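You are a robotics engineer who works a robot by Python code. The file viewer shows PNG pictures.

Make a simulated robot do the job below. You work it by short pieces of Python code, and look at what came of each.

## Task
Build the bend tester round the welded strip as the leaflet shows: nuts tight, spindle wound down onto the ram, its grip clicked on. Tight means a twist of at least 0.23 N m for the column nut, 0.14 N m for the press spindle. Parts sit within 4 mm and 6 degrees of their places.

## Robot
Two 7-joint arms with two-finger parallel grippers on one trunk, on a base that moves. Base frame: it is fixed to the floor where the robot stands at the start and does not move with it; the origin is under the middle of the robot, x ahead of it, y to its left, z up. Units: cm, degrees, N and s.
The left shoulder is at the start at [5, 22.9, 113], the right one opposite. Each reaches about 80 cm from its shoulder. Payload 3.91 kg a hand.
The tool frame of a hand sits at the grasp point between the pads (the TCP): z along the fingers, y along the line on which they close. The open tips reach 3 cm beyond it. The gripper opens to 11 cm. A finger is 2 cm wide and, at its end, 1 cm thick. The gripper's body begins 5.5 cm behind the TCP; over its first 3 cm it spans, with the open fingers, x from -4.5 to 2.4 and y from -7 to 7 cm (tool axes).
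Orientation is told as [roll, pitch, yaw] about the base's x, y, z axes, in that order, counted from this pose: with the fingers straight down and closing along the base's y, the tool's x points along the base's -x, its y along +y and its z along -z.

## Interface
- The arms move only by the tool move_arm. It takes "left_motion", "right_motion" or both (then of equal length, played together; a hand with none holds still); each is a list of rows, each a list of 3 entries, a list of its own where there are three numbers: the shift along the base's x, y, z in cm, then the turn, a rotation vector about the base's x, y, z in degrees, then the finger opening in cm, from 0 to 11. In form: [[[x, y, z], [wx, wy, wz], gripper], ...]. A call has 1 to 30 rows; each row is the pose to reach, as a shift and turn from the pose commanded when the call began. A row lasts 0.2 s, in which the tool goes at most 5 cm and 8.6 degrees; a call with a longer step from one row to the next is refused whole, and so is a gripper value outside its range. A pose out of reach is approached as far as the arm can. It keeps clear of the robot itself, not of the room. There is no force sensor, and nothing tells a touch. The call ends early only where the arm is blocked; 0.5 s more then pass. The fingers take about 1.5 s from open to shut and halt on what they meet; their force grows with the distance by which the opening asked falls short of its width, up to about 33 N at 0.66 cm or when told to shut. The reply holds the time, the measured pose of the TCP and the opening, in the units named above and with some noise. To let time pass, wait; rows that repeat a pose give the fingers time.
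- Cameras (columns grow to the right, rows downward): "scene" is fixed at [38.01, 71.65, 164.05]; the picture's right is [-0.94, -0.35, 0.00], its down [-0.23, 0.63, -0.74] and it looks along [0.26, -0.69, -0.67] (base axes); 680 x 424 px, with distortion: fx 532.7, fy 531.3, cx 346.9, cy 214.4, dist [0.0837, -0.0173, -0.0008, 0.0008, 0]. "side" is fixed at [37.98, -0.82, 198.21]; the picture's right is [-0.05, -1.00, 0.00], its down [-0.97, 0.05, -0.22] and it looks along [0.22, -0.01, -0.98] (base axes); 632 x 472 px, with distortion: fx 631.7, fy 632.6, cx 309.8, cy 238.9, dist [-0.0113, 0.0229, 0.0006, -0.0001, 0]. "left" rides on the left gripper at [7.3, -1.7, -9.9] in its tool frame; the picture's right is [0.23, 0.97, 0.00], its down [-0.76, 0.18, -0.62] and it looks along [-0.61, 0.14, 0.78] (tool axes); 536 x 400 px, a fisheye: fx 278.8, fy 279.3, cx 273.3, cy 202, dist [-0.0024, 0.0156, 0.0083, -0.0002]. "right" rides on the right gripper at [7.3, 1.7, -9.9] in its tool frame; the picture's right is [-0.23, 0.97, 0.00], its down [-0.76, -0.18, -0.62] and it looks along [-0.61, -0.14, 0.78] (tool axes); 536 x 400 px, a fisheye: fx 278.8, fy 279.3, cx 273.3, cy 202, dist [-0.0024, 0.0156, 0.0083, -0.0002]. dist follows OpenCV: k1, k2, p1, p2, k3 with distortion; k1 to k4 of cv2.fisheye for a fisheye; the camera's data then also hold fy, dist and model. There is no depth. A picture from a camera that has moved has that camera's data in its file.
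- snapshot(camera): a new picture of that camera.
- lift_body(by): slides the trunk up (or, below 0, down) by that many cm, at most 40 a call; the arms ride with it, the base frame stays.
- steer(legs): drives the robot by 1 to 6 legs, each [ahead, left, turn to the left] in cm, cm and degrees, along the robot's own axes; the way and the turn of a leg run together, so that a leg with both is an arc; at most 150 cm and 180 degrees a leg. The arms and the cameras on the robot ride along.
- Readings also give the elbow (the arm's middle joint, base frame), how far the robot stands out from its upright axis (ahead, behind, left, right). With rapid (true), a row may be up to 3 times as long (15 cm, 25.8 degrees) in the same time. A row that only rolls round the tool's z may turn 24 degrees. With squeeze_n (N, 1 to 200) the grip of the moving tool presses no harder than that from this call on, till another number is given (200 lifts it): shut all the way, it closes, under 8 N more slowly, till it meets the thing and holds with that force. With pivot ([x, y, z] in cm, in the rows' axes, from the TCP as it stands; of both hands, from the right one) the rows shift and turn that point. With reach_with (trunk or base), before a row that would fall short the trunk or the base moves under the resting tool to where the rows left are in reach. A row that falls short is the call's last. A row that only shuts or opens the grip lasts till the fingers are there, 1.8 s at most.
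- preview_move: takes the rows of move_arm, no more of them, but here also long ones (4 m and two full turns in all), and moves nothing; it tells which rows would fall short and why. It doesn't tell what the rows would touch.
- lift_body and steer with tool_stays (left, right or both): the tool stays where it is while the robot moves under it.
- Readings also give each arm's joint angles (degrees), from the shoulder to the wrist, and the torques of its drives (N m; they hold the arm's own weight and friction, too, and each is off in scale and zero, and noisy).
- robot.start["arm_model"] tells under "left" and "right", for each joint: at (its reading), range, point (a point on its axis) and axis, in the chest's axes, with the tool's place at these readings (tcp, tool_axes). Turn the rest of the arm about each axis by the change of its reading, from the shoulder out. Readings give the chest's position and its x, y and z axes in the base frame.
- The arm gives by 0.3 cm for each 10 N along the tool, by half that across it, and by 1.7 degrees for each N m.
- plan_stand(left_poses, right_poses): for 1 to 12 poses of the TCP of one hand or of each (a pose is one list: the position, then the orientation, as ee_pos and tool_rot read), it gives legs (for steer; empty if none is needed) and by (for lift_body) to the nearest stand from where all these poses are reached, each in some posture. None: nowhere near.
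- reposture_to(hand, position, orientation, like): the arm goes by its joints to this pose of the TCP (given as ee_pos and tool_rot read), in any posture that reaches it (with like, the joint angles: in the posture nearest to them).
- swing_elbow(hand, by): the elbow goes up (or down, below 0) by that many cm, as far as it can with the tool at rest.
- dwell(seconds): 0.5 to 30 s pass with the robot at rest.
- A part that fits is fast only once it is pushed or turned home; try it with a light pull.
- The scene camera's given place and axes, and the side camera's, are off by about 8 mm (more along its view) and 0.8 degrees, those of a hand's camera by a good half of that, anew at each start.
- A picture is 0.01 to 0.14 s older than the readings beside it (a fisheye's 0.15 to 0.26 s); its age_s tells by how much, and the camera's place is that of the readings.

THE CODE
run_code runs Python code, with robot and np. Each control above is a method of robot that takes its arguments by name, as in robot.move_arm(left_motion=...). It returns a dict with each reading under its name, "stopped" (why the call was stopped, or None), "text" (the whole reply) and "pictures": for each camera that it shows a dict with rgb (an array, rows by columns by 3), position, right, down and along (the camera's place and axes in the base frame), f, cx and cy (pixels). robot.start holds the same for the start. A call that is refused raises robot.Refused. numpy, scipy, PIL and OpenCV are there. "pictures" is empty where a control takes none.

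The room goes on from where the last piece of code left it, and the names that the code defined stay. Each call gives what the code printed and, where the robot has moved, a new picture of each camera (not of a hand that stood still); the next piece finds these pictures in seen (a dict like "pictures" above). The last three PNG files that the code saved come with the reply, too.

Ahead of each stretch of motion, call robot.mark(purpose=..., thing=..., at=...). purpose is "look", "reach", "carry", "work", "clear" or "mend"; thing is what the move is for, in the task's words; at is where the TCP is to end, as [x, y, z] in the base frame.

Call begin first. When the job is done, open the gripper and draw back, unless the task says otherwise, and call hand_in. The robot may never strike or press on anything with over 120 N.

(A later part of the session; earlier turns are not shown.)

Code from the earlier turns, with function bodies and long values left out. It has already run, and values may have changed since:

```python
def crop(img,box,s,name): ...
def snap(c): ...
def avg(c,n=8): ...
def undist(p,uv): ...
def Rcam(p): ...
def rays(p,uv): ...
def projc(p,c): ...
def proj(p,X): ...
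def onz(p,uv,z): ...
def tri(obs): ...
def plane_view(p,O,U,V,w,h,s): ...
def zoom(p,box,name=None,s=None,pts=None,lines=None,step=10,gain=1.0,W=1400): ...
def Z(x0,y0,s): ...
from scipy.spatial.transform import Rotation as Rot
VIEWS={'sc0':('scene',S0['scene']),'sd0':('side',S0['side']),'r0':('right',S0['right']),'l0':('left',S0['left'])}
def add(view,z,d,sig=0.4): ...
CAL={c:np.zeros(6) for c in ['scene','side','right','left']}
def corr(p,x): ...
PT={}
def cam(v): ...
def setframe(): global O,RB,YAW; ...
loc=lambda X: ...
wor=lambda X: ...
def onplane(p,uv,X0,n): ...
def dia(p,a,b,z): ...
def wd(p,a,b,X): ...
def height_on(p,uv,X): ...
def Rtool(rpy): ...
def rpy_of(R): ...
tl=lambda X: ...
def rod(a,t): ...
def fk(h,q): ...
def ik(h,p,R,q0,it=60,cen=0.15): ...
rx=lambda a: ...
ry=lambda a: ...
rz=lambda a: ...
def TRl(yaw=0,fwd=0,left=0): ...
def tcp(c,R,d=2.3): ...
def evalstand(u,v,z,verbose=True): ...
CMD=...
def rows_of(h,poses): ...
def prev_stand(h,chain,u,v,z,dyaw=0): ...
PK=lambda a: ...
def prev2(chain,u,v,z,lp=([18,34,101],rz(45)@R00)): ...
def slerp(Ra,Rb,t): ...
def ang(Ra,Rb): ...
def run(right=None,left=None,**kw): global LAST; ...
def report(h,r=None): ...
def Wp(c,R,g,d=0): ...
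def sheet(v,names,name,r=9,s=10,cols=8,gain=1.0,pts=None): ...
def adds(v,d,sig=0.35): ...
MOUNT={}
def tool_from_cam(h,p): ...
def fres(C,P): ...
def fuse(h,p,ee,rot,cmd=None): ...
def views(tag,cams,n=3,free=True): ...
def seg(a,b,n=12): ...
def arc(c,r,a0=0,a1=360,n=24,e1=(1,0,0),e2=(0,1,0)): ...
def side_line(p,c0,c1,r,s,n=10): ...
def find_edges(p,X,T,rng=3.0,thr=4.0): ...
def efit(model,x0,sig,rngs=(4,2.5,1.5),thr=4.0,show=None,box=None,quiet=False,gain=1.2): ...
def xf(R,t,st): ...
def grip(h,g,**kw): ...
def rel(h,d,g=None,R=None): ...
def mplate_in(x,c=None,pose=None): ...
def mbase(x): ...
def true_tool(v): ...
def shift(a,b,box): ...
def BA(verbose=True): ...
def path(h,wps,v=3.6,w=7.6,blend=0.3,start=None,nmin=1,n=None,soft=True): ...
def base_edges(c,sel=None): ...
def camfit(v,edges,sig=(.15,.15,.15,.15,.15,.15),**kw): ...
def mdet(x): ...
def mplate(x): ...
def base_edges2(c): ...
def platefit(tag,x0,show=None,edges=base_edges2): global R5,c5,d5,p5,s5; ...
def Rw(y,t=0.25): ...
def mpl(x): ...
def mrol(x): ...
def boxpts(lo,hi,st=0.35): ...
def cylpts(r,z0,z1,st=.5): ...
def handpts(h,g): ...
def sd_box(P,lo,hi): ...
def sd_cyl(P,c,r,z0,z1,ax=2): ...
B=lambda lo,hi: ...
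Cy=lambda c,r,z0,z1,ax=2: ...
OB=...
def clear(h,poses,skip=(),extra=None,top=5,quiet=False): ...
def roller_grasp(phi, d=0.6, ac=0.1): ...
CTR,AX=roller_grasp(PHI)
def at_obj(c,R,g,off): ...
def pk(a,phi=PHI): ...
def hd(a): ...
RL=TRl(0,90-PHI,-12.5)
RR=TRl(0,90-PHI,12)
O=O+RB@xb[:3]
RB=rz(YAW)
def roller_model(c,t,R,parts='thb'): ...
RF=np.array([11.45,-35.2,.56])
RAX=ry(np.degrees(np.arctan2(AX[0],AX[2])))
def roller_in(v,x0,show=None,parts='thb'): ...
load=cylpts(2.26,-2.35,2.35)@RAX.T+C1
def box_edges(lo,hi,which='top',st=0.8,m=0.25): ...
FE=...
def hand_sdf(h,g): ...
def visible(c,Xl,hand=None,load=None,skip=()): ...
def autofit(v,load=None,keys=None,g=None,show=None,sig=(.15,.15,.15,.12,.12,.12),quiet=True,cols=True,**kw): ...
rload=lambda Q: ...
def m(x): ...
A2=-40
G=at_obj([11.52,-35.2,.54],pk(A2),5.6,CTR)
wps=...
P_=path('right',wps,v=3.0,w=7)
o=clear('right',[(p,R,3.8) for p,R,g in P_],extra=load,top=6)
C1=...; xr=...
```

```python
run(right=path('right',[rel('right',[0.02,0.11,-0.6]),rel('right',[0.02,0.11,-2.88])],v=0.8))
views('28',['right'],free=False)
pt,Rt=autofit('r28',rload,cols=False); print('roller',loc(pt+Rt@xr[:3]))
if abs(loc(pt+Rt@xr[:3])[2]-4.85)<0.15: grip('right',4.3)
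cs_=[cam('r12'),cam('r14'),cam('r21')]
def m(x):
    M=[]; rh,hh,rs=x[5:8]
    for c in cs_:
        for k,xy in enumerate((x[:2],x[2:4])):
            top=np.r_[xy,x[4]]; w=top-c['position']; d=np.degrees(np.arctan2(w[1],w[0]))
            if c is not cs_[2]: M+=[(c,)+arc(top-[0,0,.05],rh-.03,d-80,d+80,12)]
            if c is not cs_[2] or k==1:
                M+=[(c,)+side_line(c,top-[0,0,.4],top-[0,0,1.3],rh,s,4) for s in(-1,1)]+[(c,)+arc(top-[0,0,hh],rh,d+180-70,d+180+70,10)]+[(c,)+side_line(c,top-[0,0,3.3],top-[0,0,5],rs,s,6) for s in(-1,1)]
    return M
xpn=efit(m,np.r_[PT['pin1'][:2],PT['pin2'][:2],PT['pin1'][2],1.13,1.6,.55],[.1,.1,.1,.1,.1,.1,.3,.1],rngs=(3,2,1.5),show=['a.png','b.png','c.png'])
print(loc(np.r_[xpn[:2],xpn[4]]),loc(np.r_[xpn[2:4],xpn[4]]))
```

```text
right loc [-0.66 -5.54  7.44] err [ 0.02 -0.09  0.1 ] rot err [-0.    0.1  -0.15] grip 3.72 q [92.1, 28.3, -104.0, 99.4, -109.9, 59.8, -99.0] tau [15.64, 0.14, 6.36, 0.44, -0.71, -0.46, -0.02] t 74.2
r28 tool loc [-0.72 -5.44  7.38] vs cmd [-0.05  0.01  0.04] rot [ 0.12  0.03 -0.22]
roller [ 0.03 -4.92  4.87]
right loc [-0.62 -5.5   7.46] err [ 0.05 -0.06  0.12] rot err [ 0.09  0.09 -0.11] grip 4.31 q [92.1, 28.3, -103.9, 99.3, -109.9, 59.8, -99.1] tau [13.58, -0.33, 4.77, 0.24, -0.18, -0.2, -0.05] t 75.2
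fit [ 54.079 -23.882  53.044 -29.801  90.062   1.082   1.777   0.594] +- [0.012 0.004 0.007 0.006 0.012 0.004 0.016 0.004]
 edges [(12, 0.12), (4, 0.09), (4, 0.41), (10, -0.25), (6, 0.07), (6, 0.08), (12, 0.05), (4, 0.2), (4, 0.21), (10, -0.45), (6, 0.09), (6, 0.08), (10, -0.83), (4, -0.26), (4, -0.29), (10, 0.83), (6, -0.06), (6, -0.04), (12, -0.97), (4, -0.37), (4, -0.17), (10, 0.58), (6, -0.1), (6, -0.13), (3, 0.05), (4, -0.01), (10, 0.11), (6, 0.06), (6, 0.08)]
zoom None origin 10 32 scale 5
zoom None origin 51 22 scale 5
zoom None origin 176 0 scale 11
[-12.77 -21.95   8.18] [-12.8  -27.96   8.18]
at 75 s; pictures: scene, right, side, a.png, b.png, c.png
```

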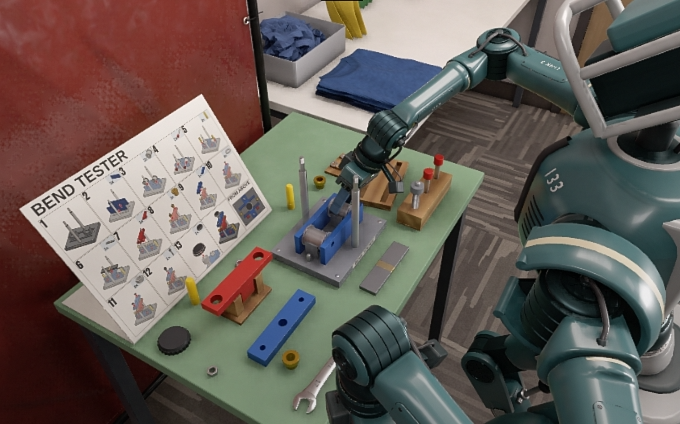

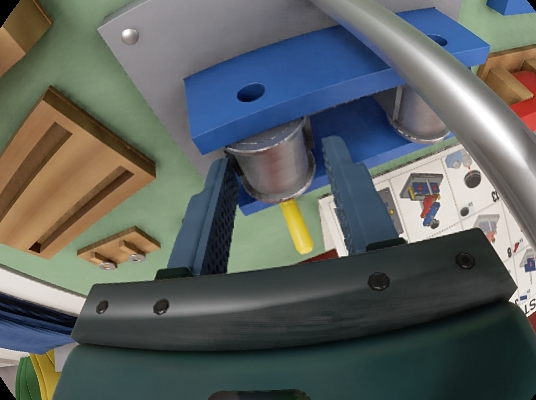

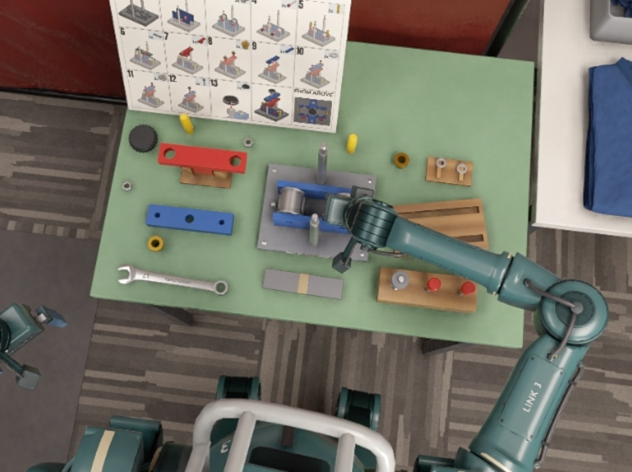

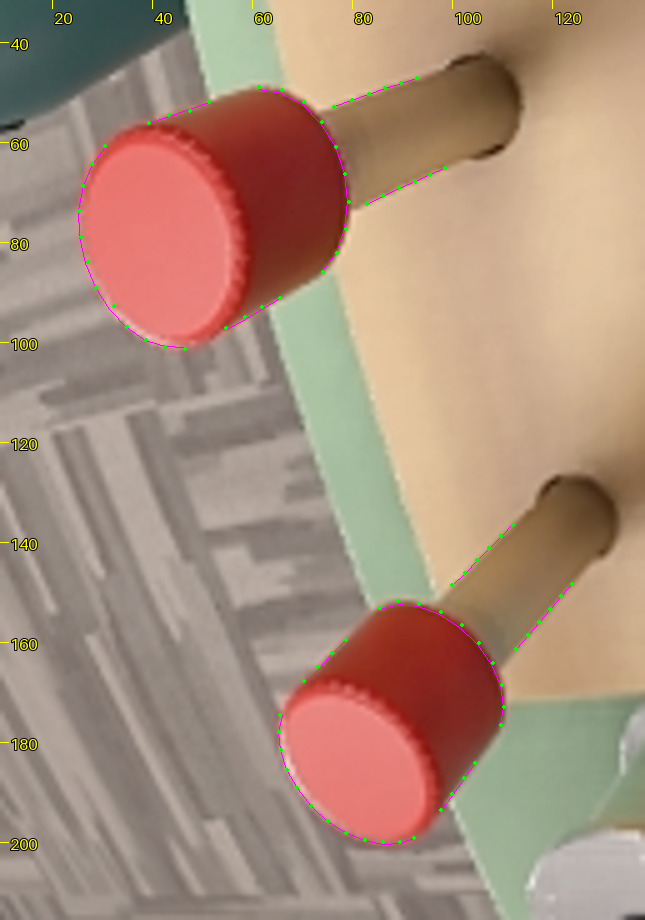

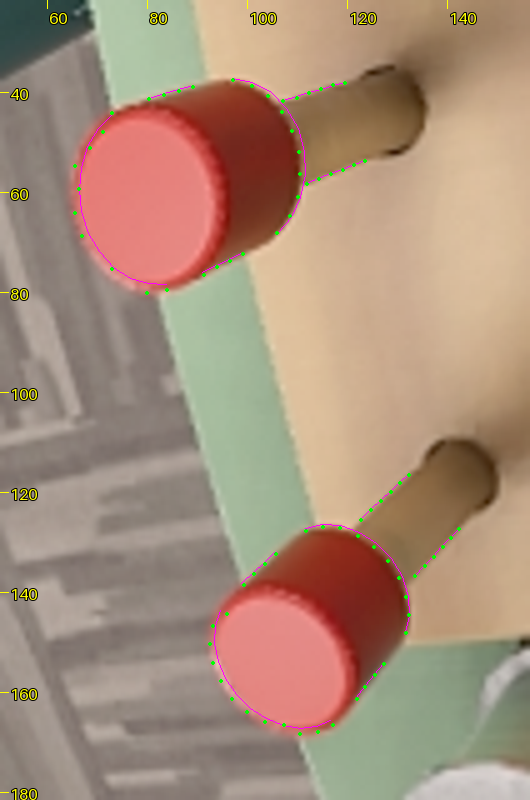

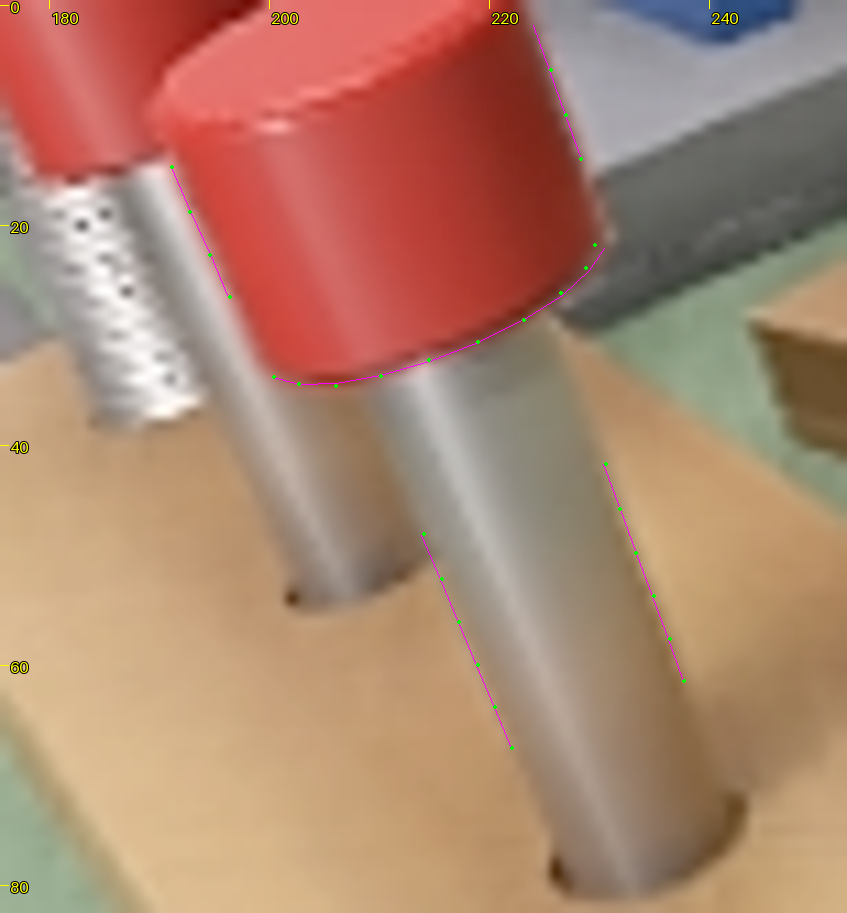

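```python
OB['rolR']=Cy([-5,3.6],1.9,-2.35,2.35,0); OB['rolRf']=Cy([-5,3.6],2.26,2.13,2.35,0); OB['rolRn']=Cy([-5,3.6],2.26,-2.35,-2.13,0)
PP=48; s_,c_=np.sin(np.radians(PP)),np.cos(np.radians(PP)); PA=np.array([-s_,0,c_]); PH=np.array([c_,0,s_])
HT=np.array([0,0,2.86])-0.95*PA-0.55*PH; print(HT)
RI=TRl(0,90-PP); print(RI@PA)
P2=np.array([-12.8,-27.96,8.18]); P1=np.array([-12.77,-21.95,8.18]); AP=-25
chain=[at_obj([0,-5.3,10],RR,4.6,C1),at_obj(P2-3*hd(AP)+[0,0,7],pk(AP,PP),4,HT),at_obj(P2,pk(AP,PP),4,HT),at_obj(P2+[0,0,11],pk(AP,PP),2,HT),at_obj([-15,-8,14],RI,2,HT),at_obj([-14.5,5,6],RI,2,HT),at_obj([-14.5,5,3.6],RI,2,HT),at_obj([-5.5,5,3.6],RI,2,HT),at_obj([-12,3,10],RI,2,HT),at_obj(P1+[0,0,7],pk(AP,PP),4,HT),at_obj(P1,pk(AP,PP),4,HT),at_obj(P1+[0,0,11],pk(AP,PP),2,HT),at_obj([-14.5,-5,12],RI,2,HT),at_obj([-14.5,-5,3.6],RI,2,HT),at_obj([-5.5,-5,3.6],RI,2,HT)]
print(robot.preview_move(right_motion=rows_of('right',chain))['text'])
for i in(2,6,7,10,13,14): clear('right',[chain[i][:2]+(3.2,)],skip=('pin2',) if i>2 else ())
```

```text
[0.34 0.   1.82]
[1. 0. 0.]
every row is in reach
clearance ['finger-pin2 0.41 @0', 'finger-pin1 3.10 @0', 'finger-block 4.30 @0', 'body-pin2 6.71 @0', 'finger-rack 7.66 @0']
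clearance ['finger-strip 3.44 @0', 'finger-table 4.19 @0', 'finger-base 5.67 @0', 'finger-colN 6.31 @0', 'finger-plN 9.12 @0']
clearance ['finger-plN 0.12 @0', 'finger-colN 1.08 @0', 'finger-rolLn 1.47 @0', 'finger-rolL 1.47 @0', 'body-colN 1.65 @0']
clearance ['finger-pin1 0.45 @0', 'finger-spin 2.69 @0', 'finger-block 4.30 @0', 'body-pin1 6.69 @0', 'finger-rack 7.64 @0']
clearance ['finger-strip 3.44 @0', 'finger-table 4.19 @0', 'finger-block 5.05 @0', 'finger-base 5.67 @0', 'body-spin 5.95 @0']
clearance ['finger-plN 0.12 @0', 'finger-colN 1.18 @0', 'finger-rolRn 1.47 @0', 'finger-rolR 1.47 @0', 'body-colN 1.65 @0']
at 75 s; pictures: scene, side
```

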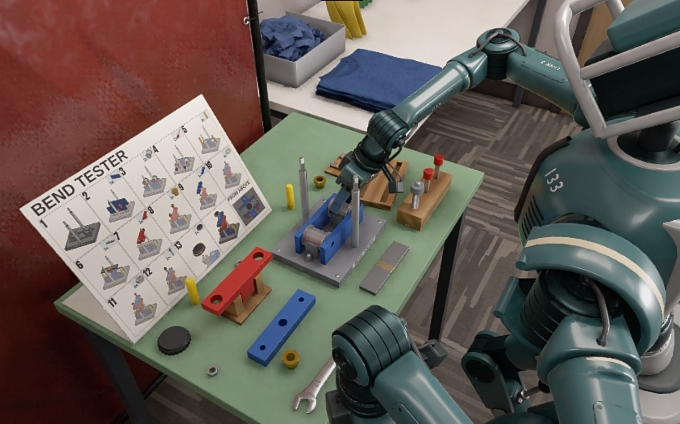

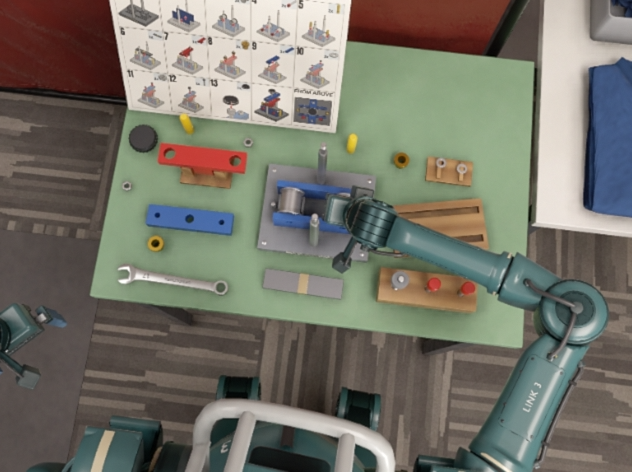

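```python
G=at_obj(P2,pk(AP,PP),3.6,HT)
pre=at_obj(P2-2.2*(pk(AP,PP)[:,2]),pk(AP,PP),3.8,HT)
wps=[at_obj([0,-5.35,7.5],RR,4.6,C1),at_obj([-0.5,-8,12],RR,4.6,C1),at_obj([-7,-20,15],slerp(RR,pk(AP,PP),.55),4.2,C1),at_obj(P2-6*(pk(AP,PP)[:,2])+[0,0,1],pk(AP,PP),4,HT),pre]
P_=path('right',wps); print(len(P_)); o=clear('right',P_[1:],top=6)
if o[0][1][0]>0.3:
    robot.mark(purpose='reach',thing='pin',at=G[0].tolist())
    run(right=P_); views('29',['right','scene','side'])
def pin_model(c,top,R,parts='thbs',L0=3.0,L1=5.3):
    # R[:,2] points from the tip to the head
    ax=R[:,2]; e1=R[:,0]; e2=R[:,1]; w=top-c['position']; d=np.degrees(np.arctan2(w@e2,w@e1)); M=[]
    if 't' in parts: M+=[(c,)+arc(top-.06*ax,1.06,d-70,d+70,12,e1,e2)]
    if 'b' in parts: M+=[(c,)+arc(top-1.78*ax,1.085,d+180-55,d+180+55,10,e1,e2)]
    if 's' in parts: M+=[(c,)+side_line(c,top-L0*ax,top-L1*ax,.595,s,8) for s in(-1,1)]
    return M
c=cam('r29'); x=efit(lambda x:pin_model(c,x[:3],Rot.from_rotvec(np.radians([x[3],x[4],0])).as_matrix(),L0=4.2),np.r_[wor(P2),0,0],[.15,.15,.05,.3,.3],show=['a.png']); pt,Rt=true_tool('r29'); print(loc(x[:3]),'cmd err',(pt-CMD['right'][0])@RB)
```

```text
24
clearance ['finger-pin2 1.15 @22', 'body-studN 1.64 @0', 'body-colN 1.74 @0', 'finger-rolR 3.07 @0', 'finger-rolRn 3.07 @0', 'finger-plN 3.13 @0']
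right loc [-14.19 -30.92  10.68] err [-0.04 -0.05  0.06] rot err [-0.18  0.08  0.26] grip 3.83 q [82.2, 93.4, -97.2, 117.7, -54.3, 44.9, -62.2] tau [4.75, 0.97, 4.26, 0.84, 0.74, -0.36, -0.13] t 80.6
fit [ 53.102 -29.736  90.091  -0.271  -0.338] +- [0.014 0.023 0.048 0.442 0.255]
 edges [(12, -0.0), (10, 0.06), (6, 0.34), (6, -0.54)]
zoom None origin 243 113 scale 12
[-12.75 -27.89   8.21] cmd err [-0.   -0.03  0.02]
at 81 s; pictures: scene, right, side, a.png
```

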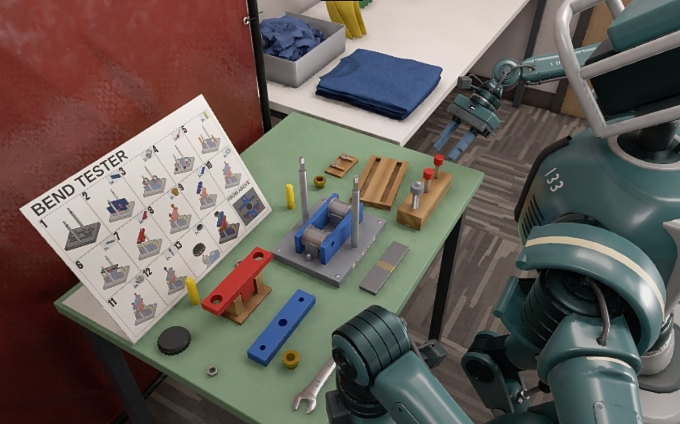

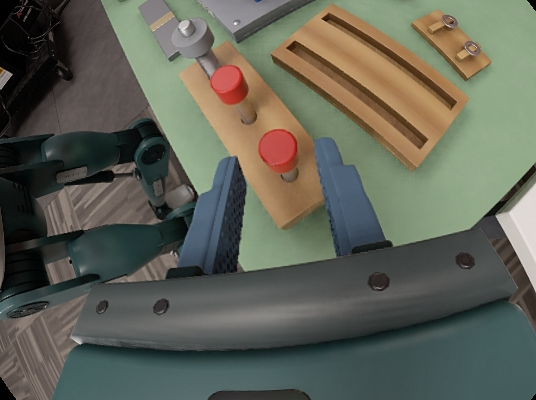

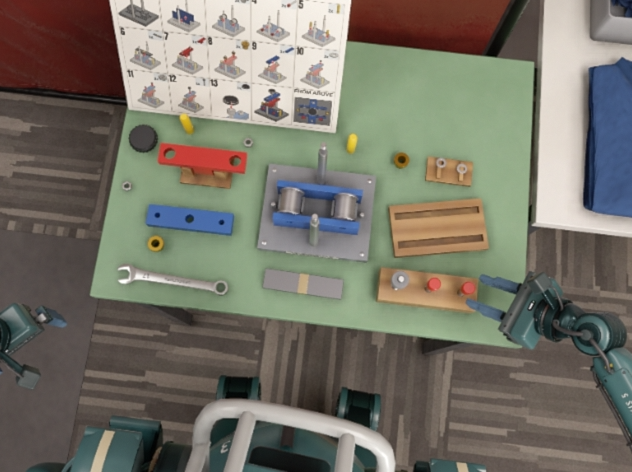

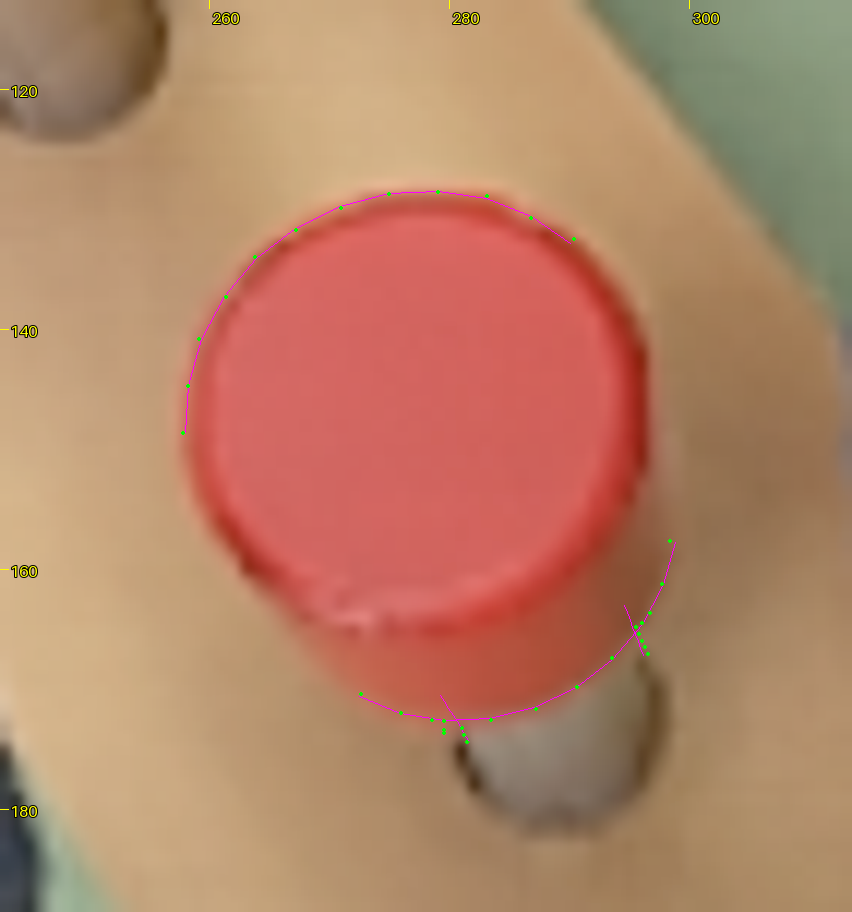

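```python
P2=np.array([-12.77,-27.9,8.2])
run(right=path('right',[at_obj(P2,pk(AP,PP),3.4,HT)],v=1.2))
grip('right',0)
robot.mark(purpose='carry',thing='pin',at=at_obj([-5.5,5,3.6],RI,0,HT)[0].tolist())
run(right=path('right',[rel('right',[0,0,10.5])],v=2.2))
views('30',['right','scene','side'])
zoom(cam('r30'),(225,120,335,240),'a.png',s=9,gain=1.2)
zoom(cam('sc30'),(410,100,490,185),'b.png',s=11,gain=1.2)
```

```text
right loc [-13.48 -29.43   9.3 ] err [-0.05 -0.1   0.13] rot err [-0.18  0.08  0.16] grip 3.44 q [80.6, 90.2, -98.1, 117.6, -56.2, 41.1, -60.7] tau [5.16, 0.86, 4.43, 1.1, 0.61, -0.31, -0.04] t 81.9
right loc [-13.48 -29.43   9.31] err [-0.05 -0.1   0.14] rot err [-0.18  0.08  0.26] grip 2.09 q [80.6, 90.2, -98.1, 117.6, -56.2, 41.1, -60.7] tau [5.45, 1.02, 4.31, 1.03, 0.65, -0.3, -0.08] t 82.7
right loc [-13.36 -29.41  19.57] err [ 0.07 -0.08 -0.1 ] rot err [-0.21  0.02  0.18] grip 2.09 q [88.3, 92.6, -85.2, 120.0, -55.5, 56.3, -47.2] tau [6.04, 0.34, 4.99, 0.27, 0.87, -0.49, -0.04] t 84.9
zoom a.png origin 225 120 scale 9
zoom b.png origin 410 100 scale 11
at 85 s; pictures: scene, right, side, a.png, b.png
```

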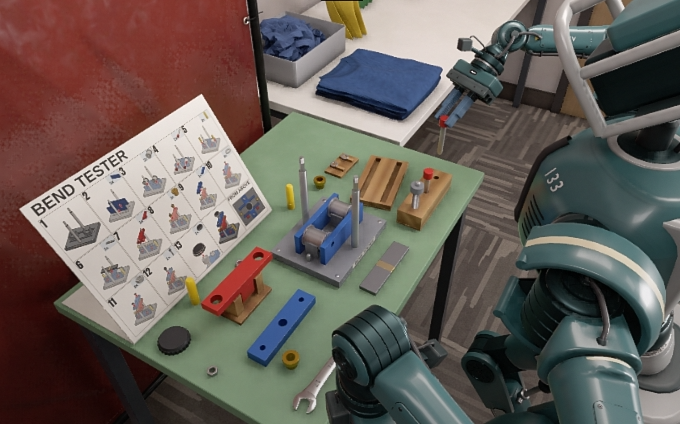

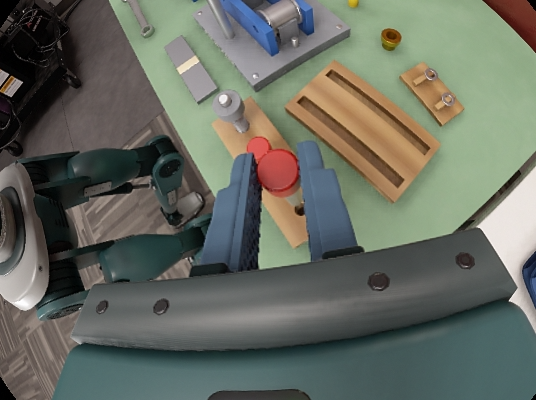

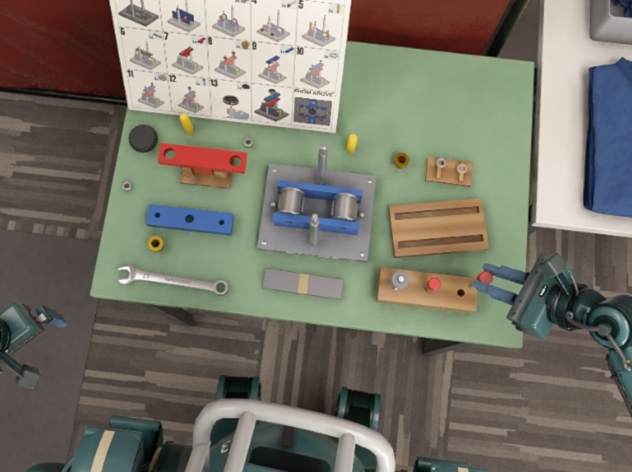

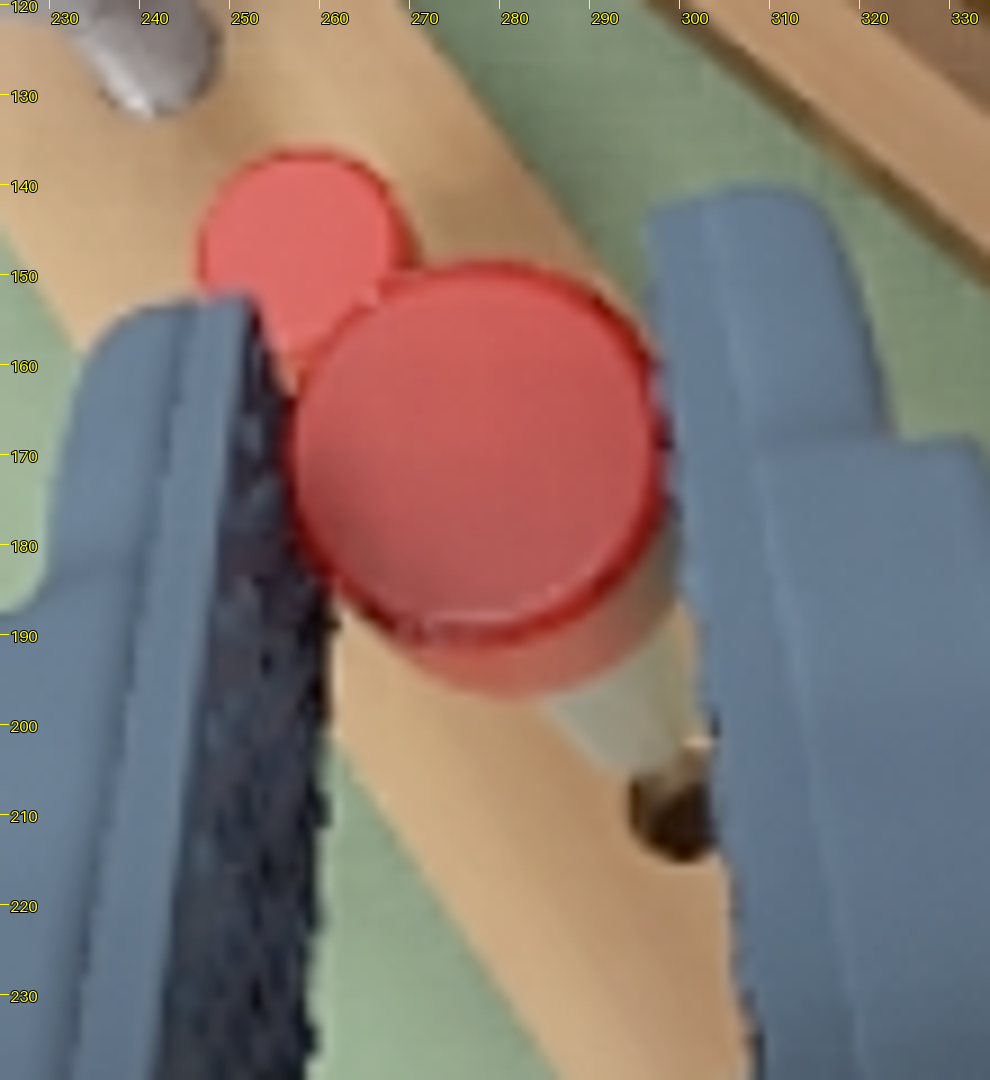

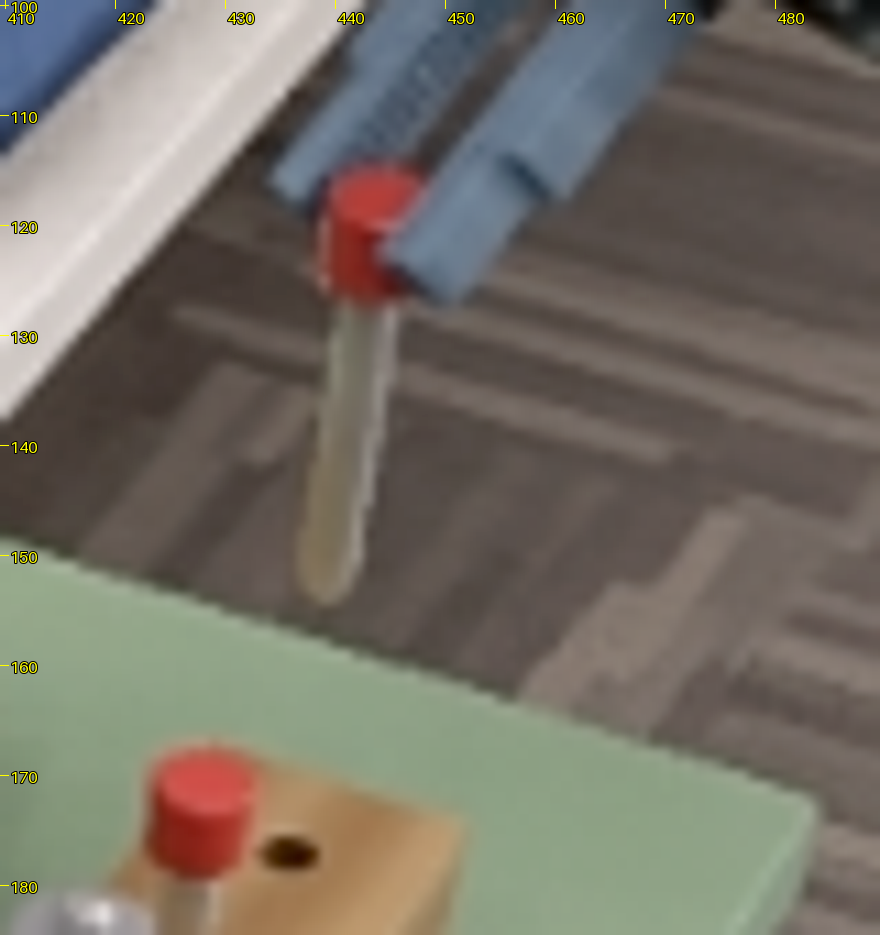

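```python
PRX=ry(np.degrees(np.arctan2(-PA[0],-PA[2])))
def pin_in(v,x0,show=None,parts='tb',sig=(.1,.03,.1,.2,2,.2)):
    h=VIEWS[v][0]; c=dict(corr(MOUNT[h],CAL[h]),rgb=VIEWS[v][1]['rgb'])
    return efit(lambda x:pin_model(c,x[:3],Rot.from_rotvec(np.radians(x[3:6])).as_matrix()@PRX,parts),x0,sig,show=show,rngs=(3,2,1.5))
xp=pin_in('r30',np.r_[HT,0,0,0],['a.png'])
pt,Rt=true_tool('r30'); s=cam('sc30'); top=pt+Rt@xp[:3]
tipuv=Z(410,100,11)(327,604)
for Lx in(9.2,9.4,9.6,9.8): print(Lx,proj(s,top+Rt@PA*Lx),tipuv)
print(proj(s,top),Z(410,100,11)(378,195))
H1=xp[:3].copy()
pload=np.r_[cylpts(1.1,-1.8,0),cylpts(.6,-9.5,-1.8)]@PRX.T+H1
wps=[at_obj([-14,-15,19],slerp(pk(AP,PP),RI,.4),0,H1),at_obj([-16.5,-2,13],slerp(pk(AP,PP),RI,.75),0,H1),at_obj([-16.5,4.5,7.5],slerp(pk(AP,PP),RI,.97),0,H1),at_obj([-15.3,5,4.2],RI,0,H1),at_obj([-14.0,5,3.6],RI,0,H1)]
P_=path('right',wps,v=3.0,w=7); print(len(P_)); OB.pop('pin2',None); o=clear('right',[(p,R,2.2) for p,R,g in P_],extra=pload,top=6)
print(robot.preview_move(right_motion=rows_of('right',P_[:30]))['text'])
```

```text
fit [ 0.28   0.01   1.962  0.064 -0.852  0.073] +- [0.073 0.018 0.158 0.212 1.57  0.216]
 edges [(12, 0.03), (10, 0.09)]
zoom None origin 242 133 scale 11
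9.2 [[438.92 152.69]] (439.27272727272725, 154.45454545454544)
9.4 [[438.81 153.4 ]] (439.27272727272725, 154.45454545454544)
9.6 [[438.71 154.1 ]] (439.27272727272725, 154.45454545454544)
9.8 [[438.61 154.81]] (439.27272727272725, 154.45454545454544)
[[443.84 118.35]] (443.9090909090909, 117.27272727272728)
25
clearance ['load-colN 0.33 @17', 'load-plN 0.80 @24', 'load-pin1 1.68 @4', 'load-rolLn 2.15 @24', 'load-rolL 2.15 @24', 'load-spin 2.88 @9']
every row is in reach
at 85 s; pictures: scene, side, a.png
```

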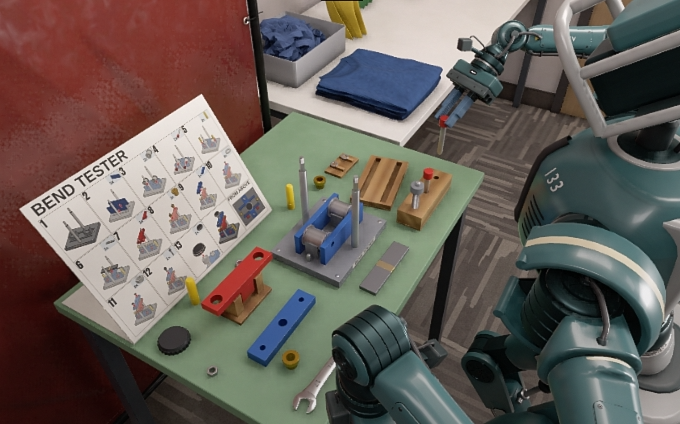

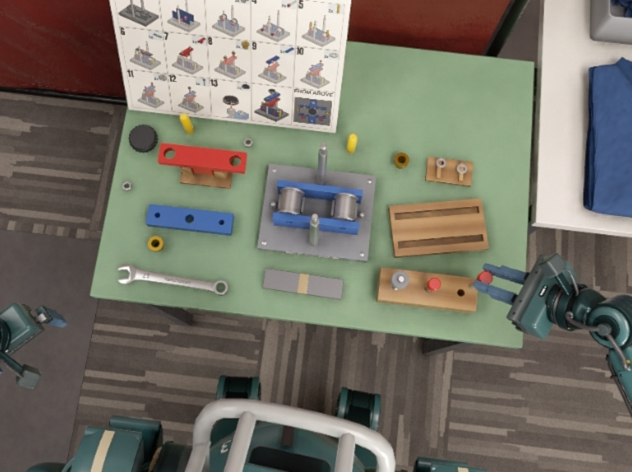

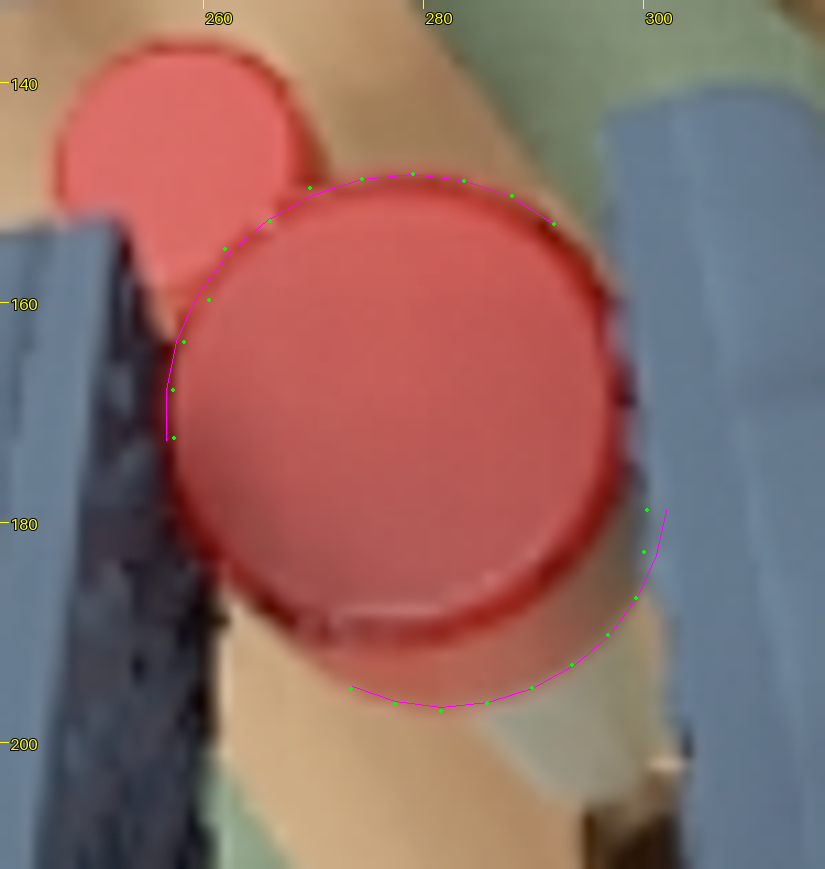

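```python
H1=(HT+xp[:3])/2; H1[1]=0
wps=[at_obj([-14.5,-15,19.5],slerp(pk(AP,PP),RI,.4),0,H1),at_obj([-17.6,-2,14],slerp(pk(AP,PP),RI,.72),0,H1),at_obj([-17.6,4.8,8],slerp(pk(AP,PP),RI,.95),0,H1),at_obj([-15.8,5,4.2],RI,0,H1),at_obj([-14.1,5,3.6],RI,0,H1)]
P_=path('right',wps,v=3.0,w=7); print(len(P_)); o=clear('right',[(p,R,2.2) for p,R,g in P_],extra=pload,top=4)
t=robot.preview_move(right_motion=rows_of('right',P_[:30]))['text']; print(t)
if t.startswith('every') and o[0][1][0]>0.6:
    run(right=P_); views('31',['right','scene','side'],n=5)
    zoom(cam('r31'),(225,130,345,260),'a.png',s=9,gain=1.3)
    zoom(cam('sc31'),(310,230,400,310),'b.png',s=11,gain=1.2)
    zoom(cam('sd31'),(255,200,335,290),'c.png',s=11,gain=1.2)
```

```text
25
clearance ['load-plN 0.83 @24', 'load-colN 1.32 @17', 'load-pin1 1.83 @4', 'load-rolLn 2.18 @24']
every row is in reach
right loc [-15.22   4.93   5.22] err [-0.09 -0.07  0.01] rot err [0.22 0.3  0.06] grip 2.09 q [97.3, -4.4, -117.6, 115.0, -131.4, 85.8, -50.2] tau [11.84, 0.8, 4.1, 0.07, -0.76, 0.29, -0.09] t 90.1
zoom a.png origin 225 130 scale 9
zoom b.png origin 310 230 scale 11
zoom c.png origin 255 200 scale 11
at 90 s; pictures: scene, right, side, a.png, b.png, c.png
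```

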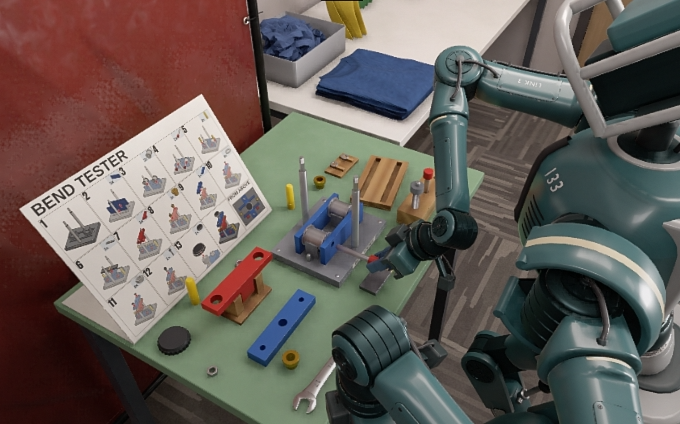

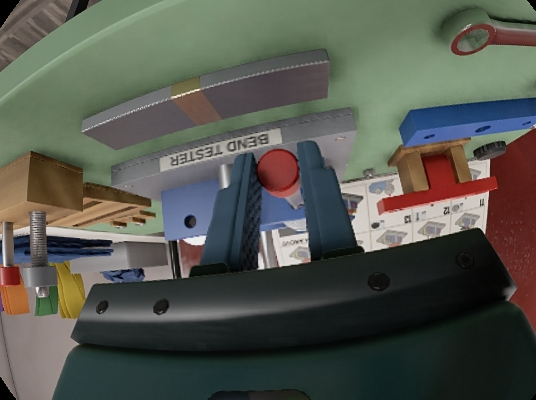

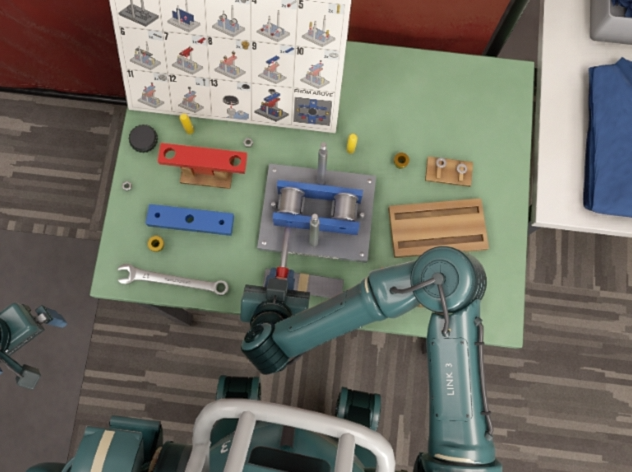

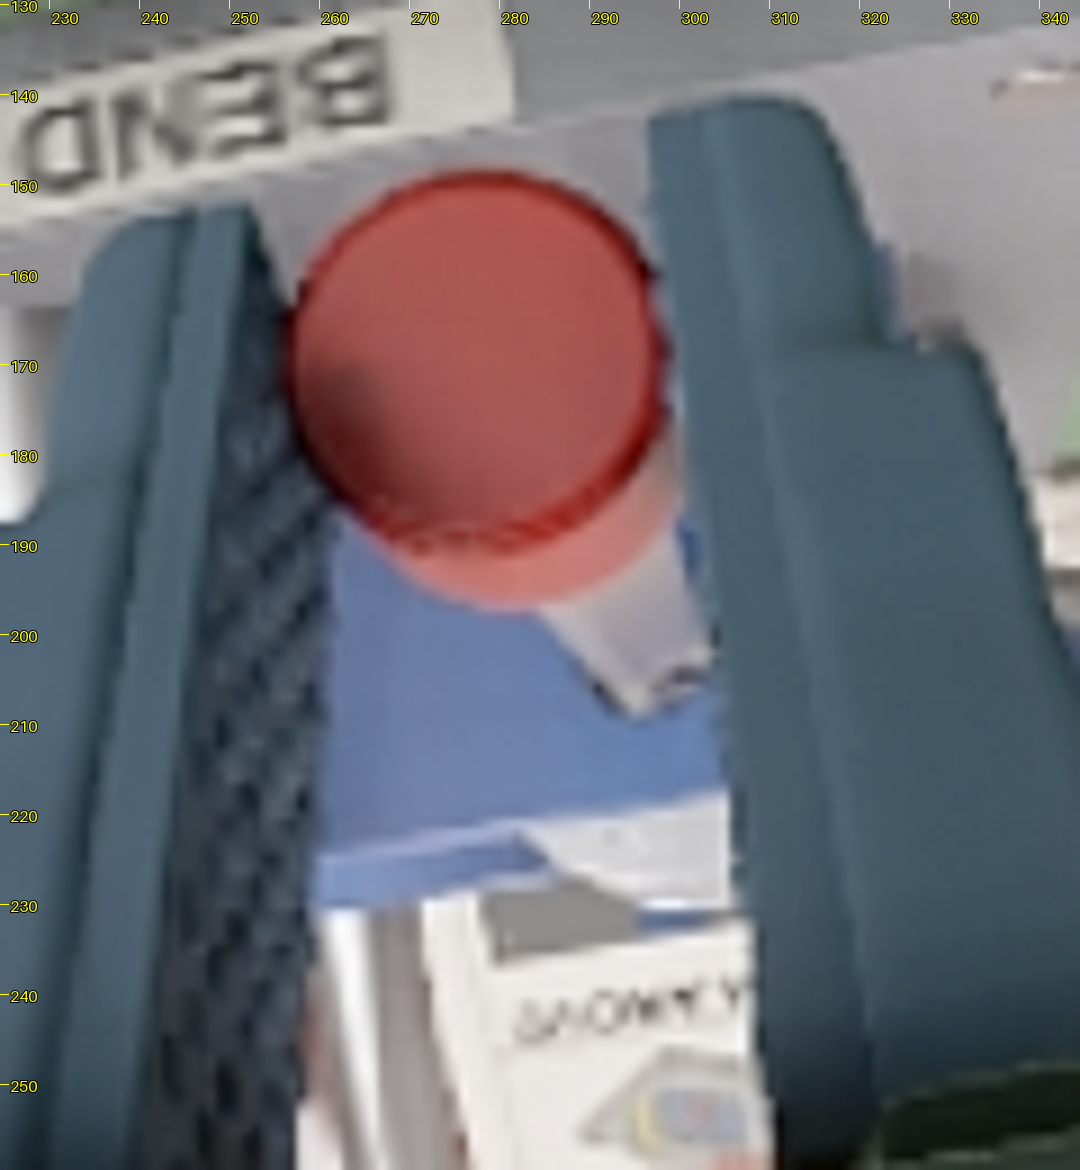

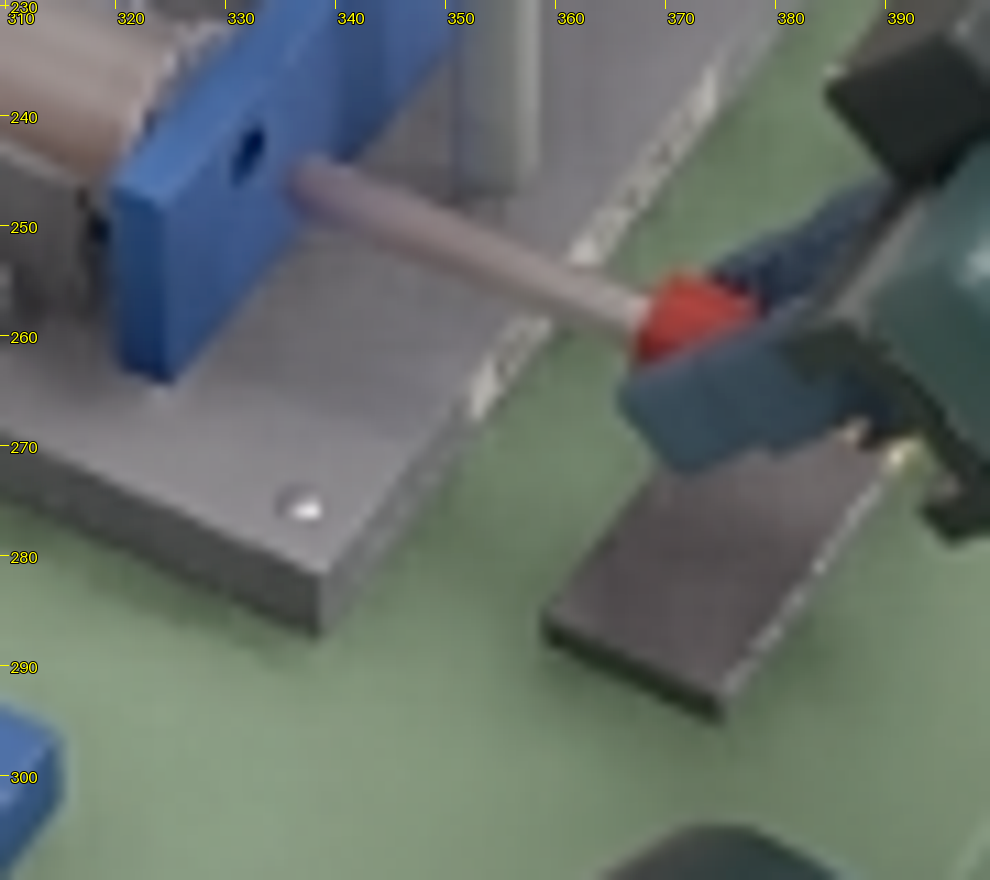

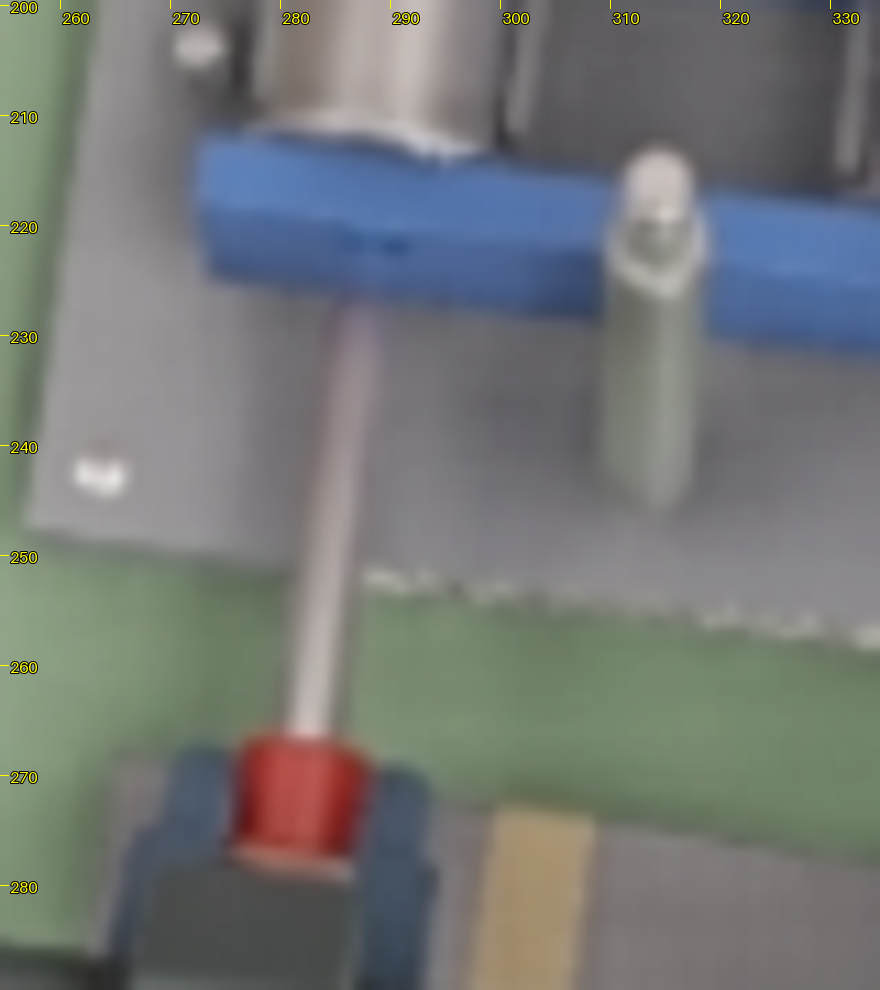

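```python
FE['holes']=[arc([-3.72,v,3.6],.62,n=12,e1=(0,1,0),e2=(0,0,1)) for v in(-5.02,4.98)]
FE['basev']=[seg([-8.5,v,-1.5],[-8.5,v,-.3],3) for v in(-10.5,10.5)]
ploadf=lambda Q:np.minimum(sd_cyl((Q-H1)@PRX,[0,0],1.1,-1.8,0),sd_cyl((Q-H1)@PRX,[0,0],.6,-9.6,0))
def pinfit(tag,show=None,L=(2.6,8.3),x0=None):
    pt,Rt=autofit('r'+tag,ploadf,cols=False,show=['c.png'] if show else None,quiet=not show)
    c,s,d=cam('r'+tag),cam('sc'+tag),cam('sd'+tag)
    def m(x):
        R=Rt@Rot.from_rotvec(np.radians(x[3:6])).as_matrix()@PRX; top=pt+Rt@x[:3]; ax=R[:,2]
        w=top-c['position']; dd=np.degrees(np.arctan2(w@R[:,1],w@R[:,0]))
        M=[(c,)+arc(top-.06*ax,1.06,dd-40,dd+70,10,R[:,0],R[:,1]),(c,)+arc(top-1.78*ax,1.085,dd+180-15,dd+180+55,8,R[:,0],R[:,1])]
        if L[1]>6.5: M+=[(c,)+side_line(c,top-5.8*ax,top-L[1]*ax,.595,k,6) for k in(-1,1)]
        M+=[(q,)+side_line(q,top-L[0]*ax,top-L[1]*ax,.595,k,10) for k in(-1,1) for q in(s,d)]
        M+=[(d,)+seg(top-1.8*ax+wor([0,-.5,1])-O,top-1.8*ax+wor([0,.5,1])-O,3)]
        return M
    x=efit(m,np.r_[H1,0,0,0] if x0 is None else x0,[.1,.03,.1,.3,2,.3],show=show,rngs=(2.5,1.5))
    R=Rt@Rot.from_rotvec(np.radians(x[3:6])).as_matrix()@PRX; top=pt+Rt@x[:3]
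    print('head',loc(top),'tip',loc(top-9.6*R[:,2]),'dir deg',np.degrees(-R[:,2]@RB)[1:])
    return x
xp=pinfit('31',['a.png','b.png'])
```

```text
fit [-0.061  0.137 -0.048  0.358  0.146  0.041] +- [0.057 0.059 0.029 0.142 0.12  0.061]
 edges [(12, -0.29), (19, -0.06), (26, 0.17), (3, -0.42), (3, 0.06), (2, 0.21), (9, -1.09), (8, -0.06), (7, 0.01), (2, 0.34), (12, 0.04), (3, -1.15), (3, 0.45), (3, -1.09)]
zoom None origin 95 96 scale 3
r31 tool loc [-15.23   4.91   5.24] vs cmd [-0.1  -0.09  0.03] rot [0.38 0.56 0.23]
fit [0.313 0.022 1.894 0.226 0.549 0.27 ] +- [0.021 0.021 0.041 0.37  0.483 0.375]
 edges [(10, 0.04), (8, -0.05), (6, 0.46), (6, -0.29), (2, 0.39), (10, -1.19), (10, 0.44), (1, 1.78), (3, 0.14)]
zoom None origin 242 133 scale 11
zoom None origin 325 230 scale 19
head [-14.22   4.95   3.61] tip [-4.62  4.93  3.43] dir deg [-0.11 -1.11]
at 90 s; pictures: c.png, a.png, b.png
```

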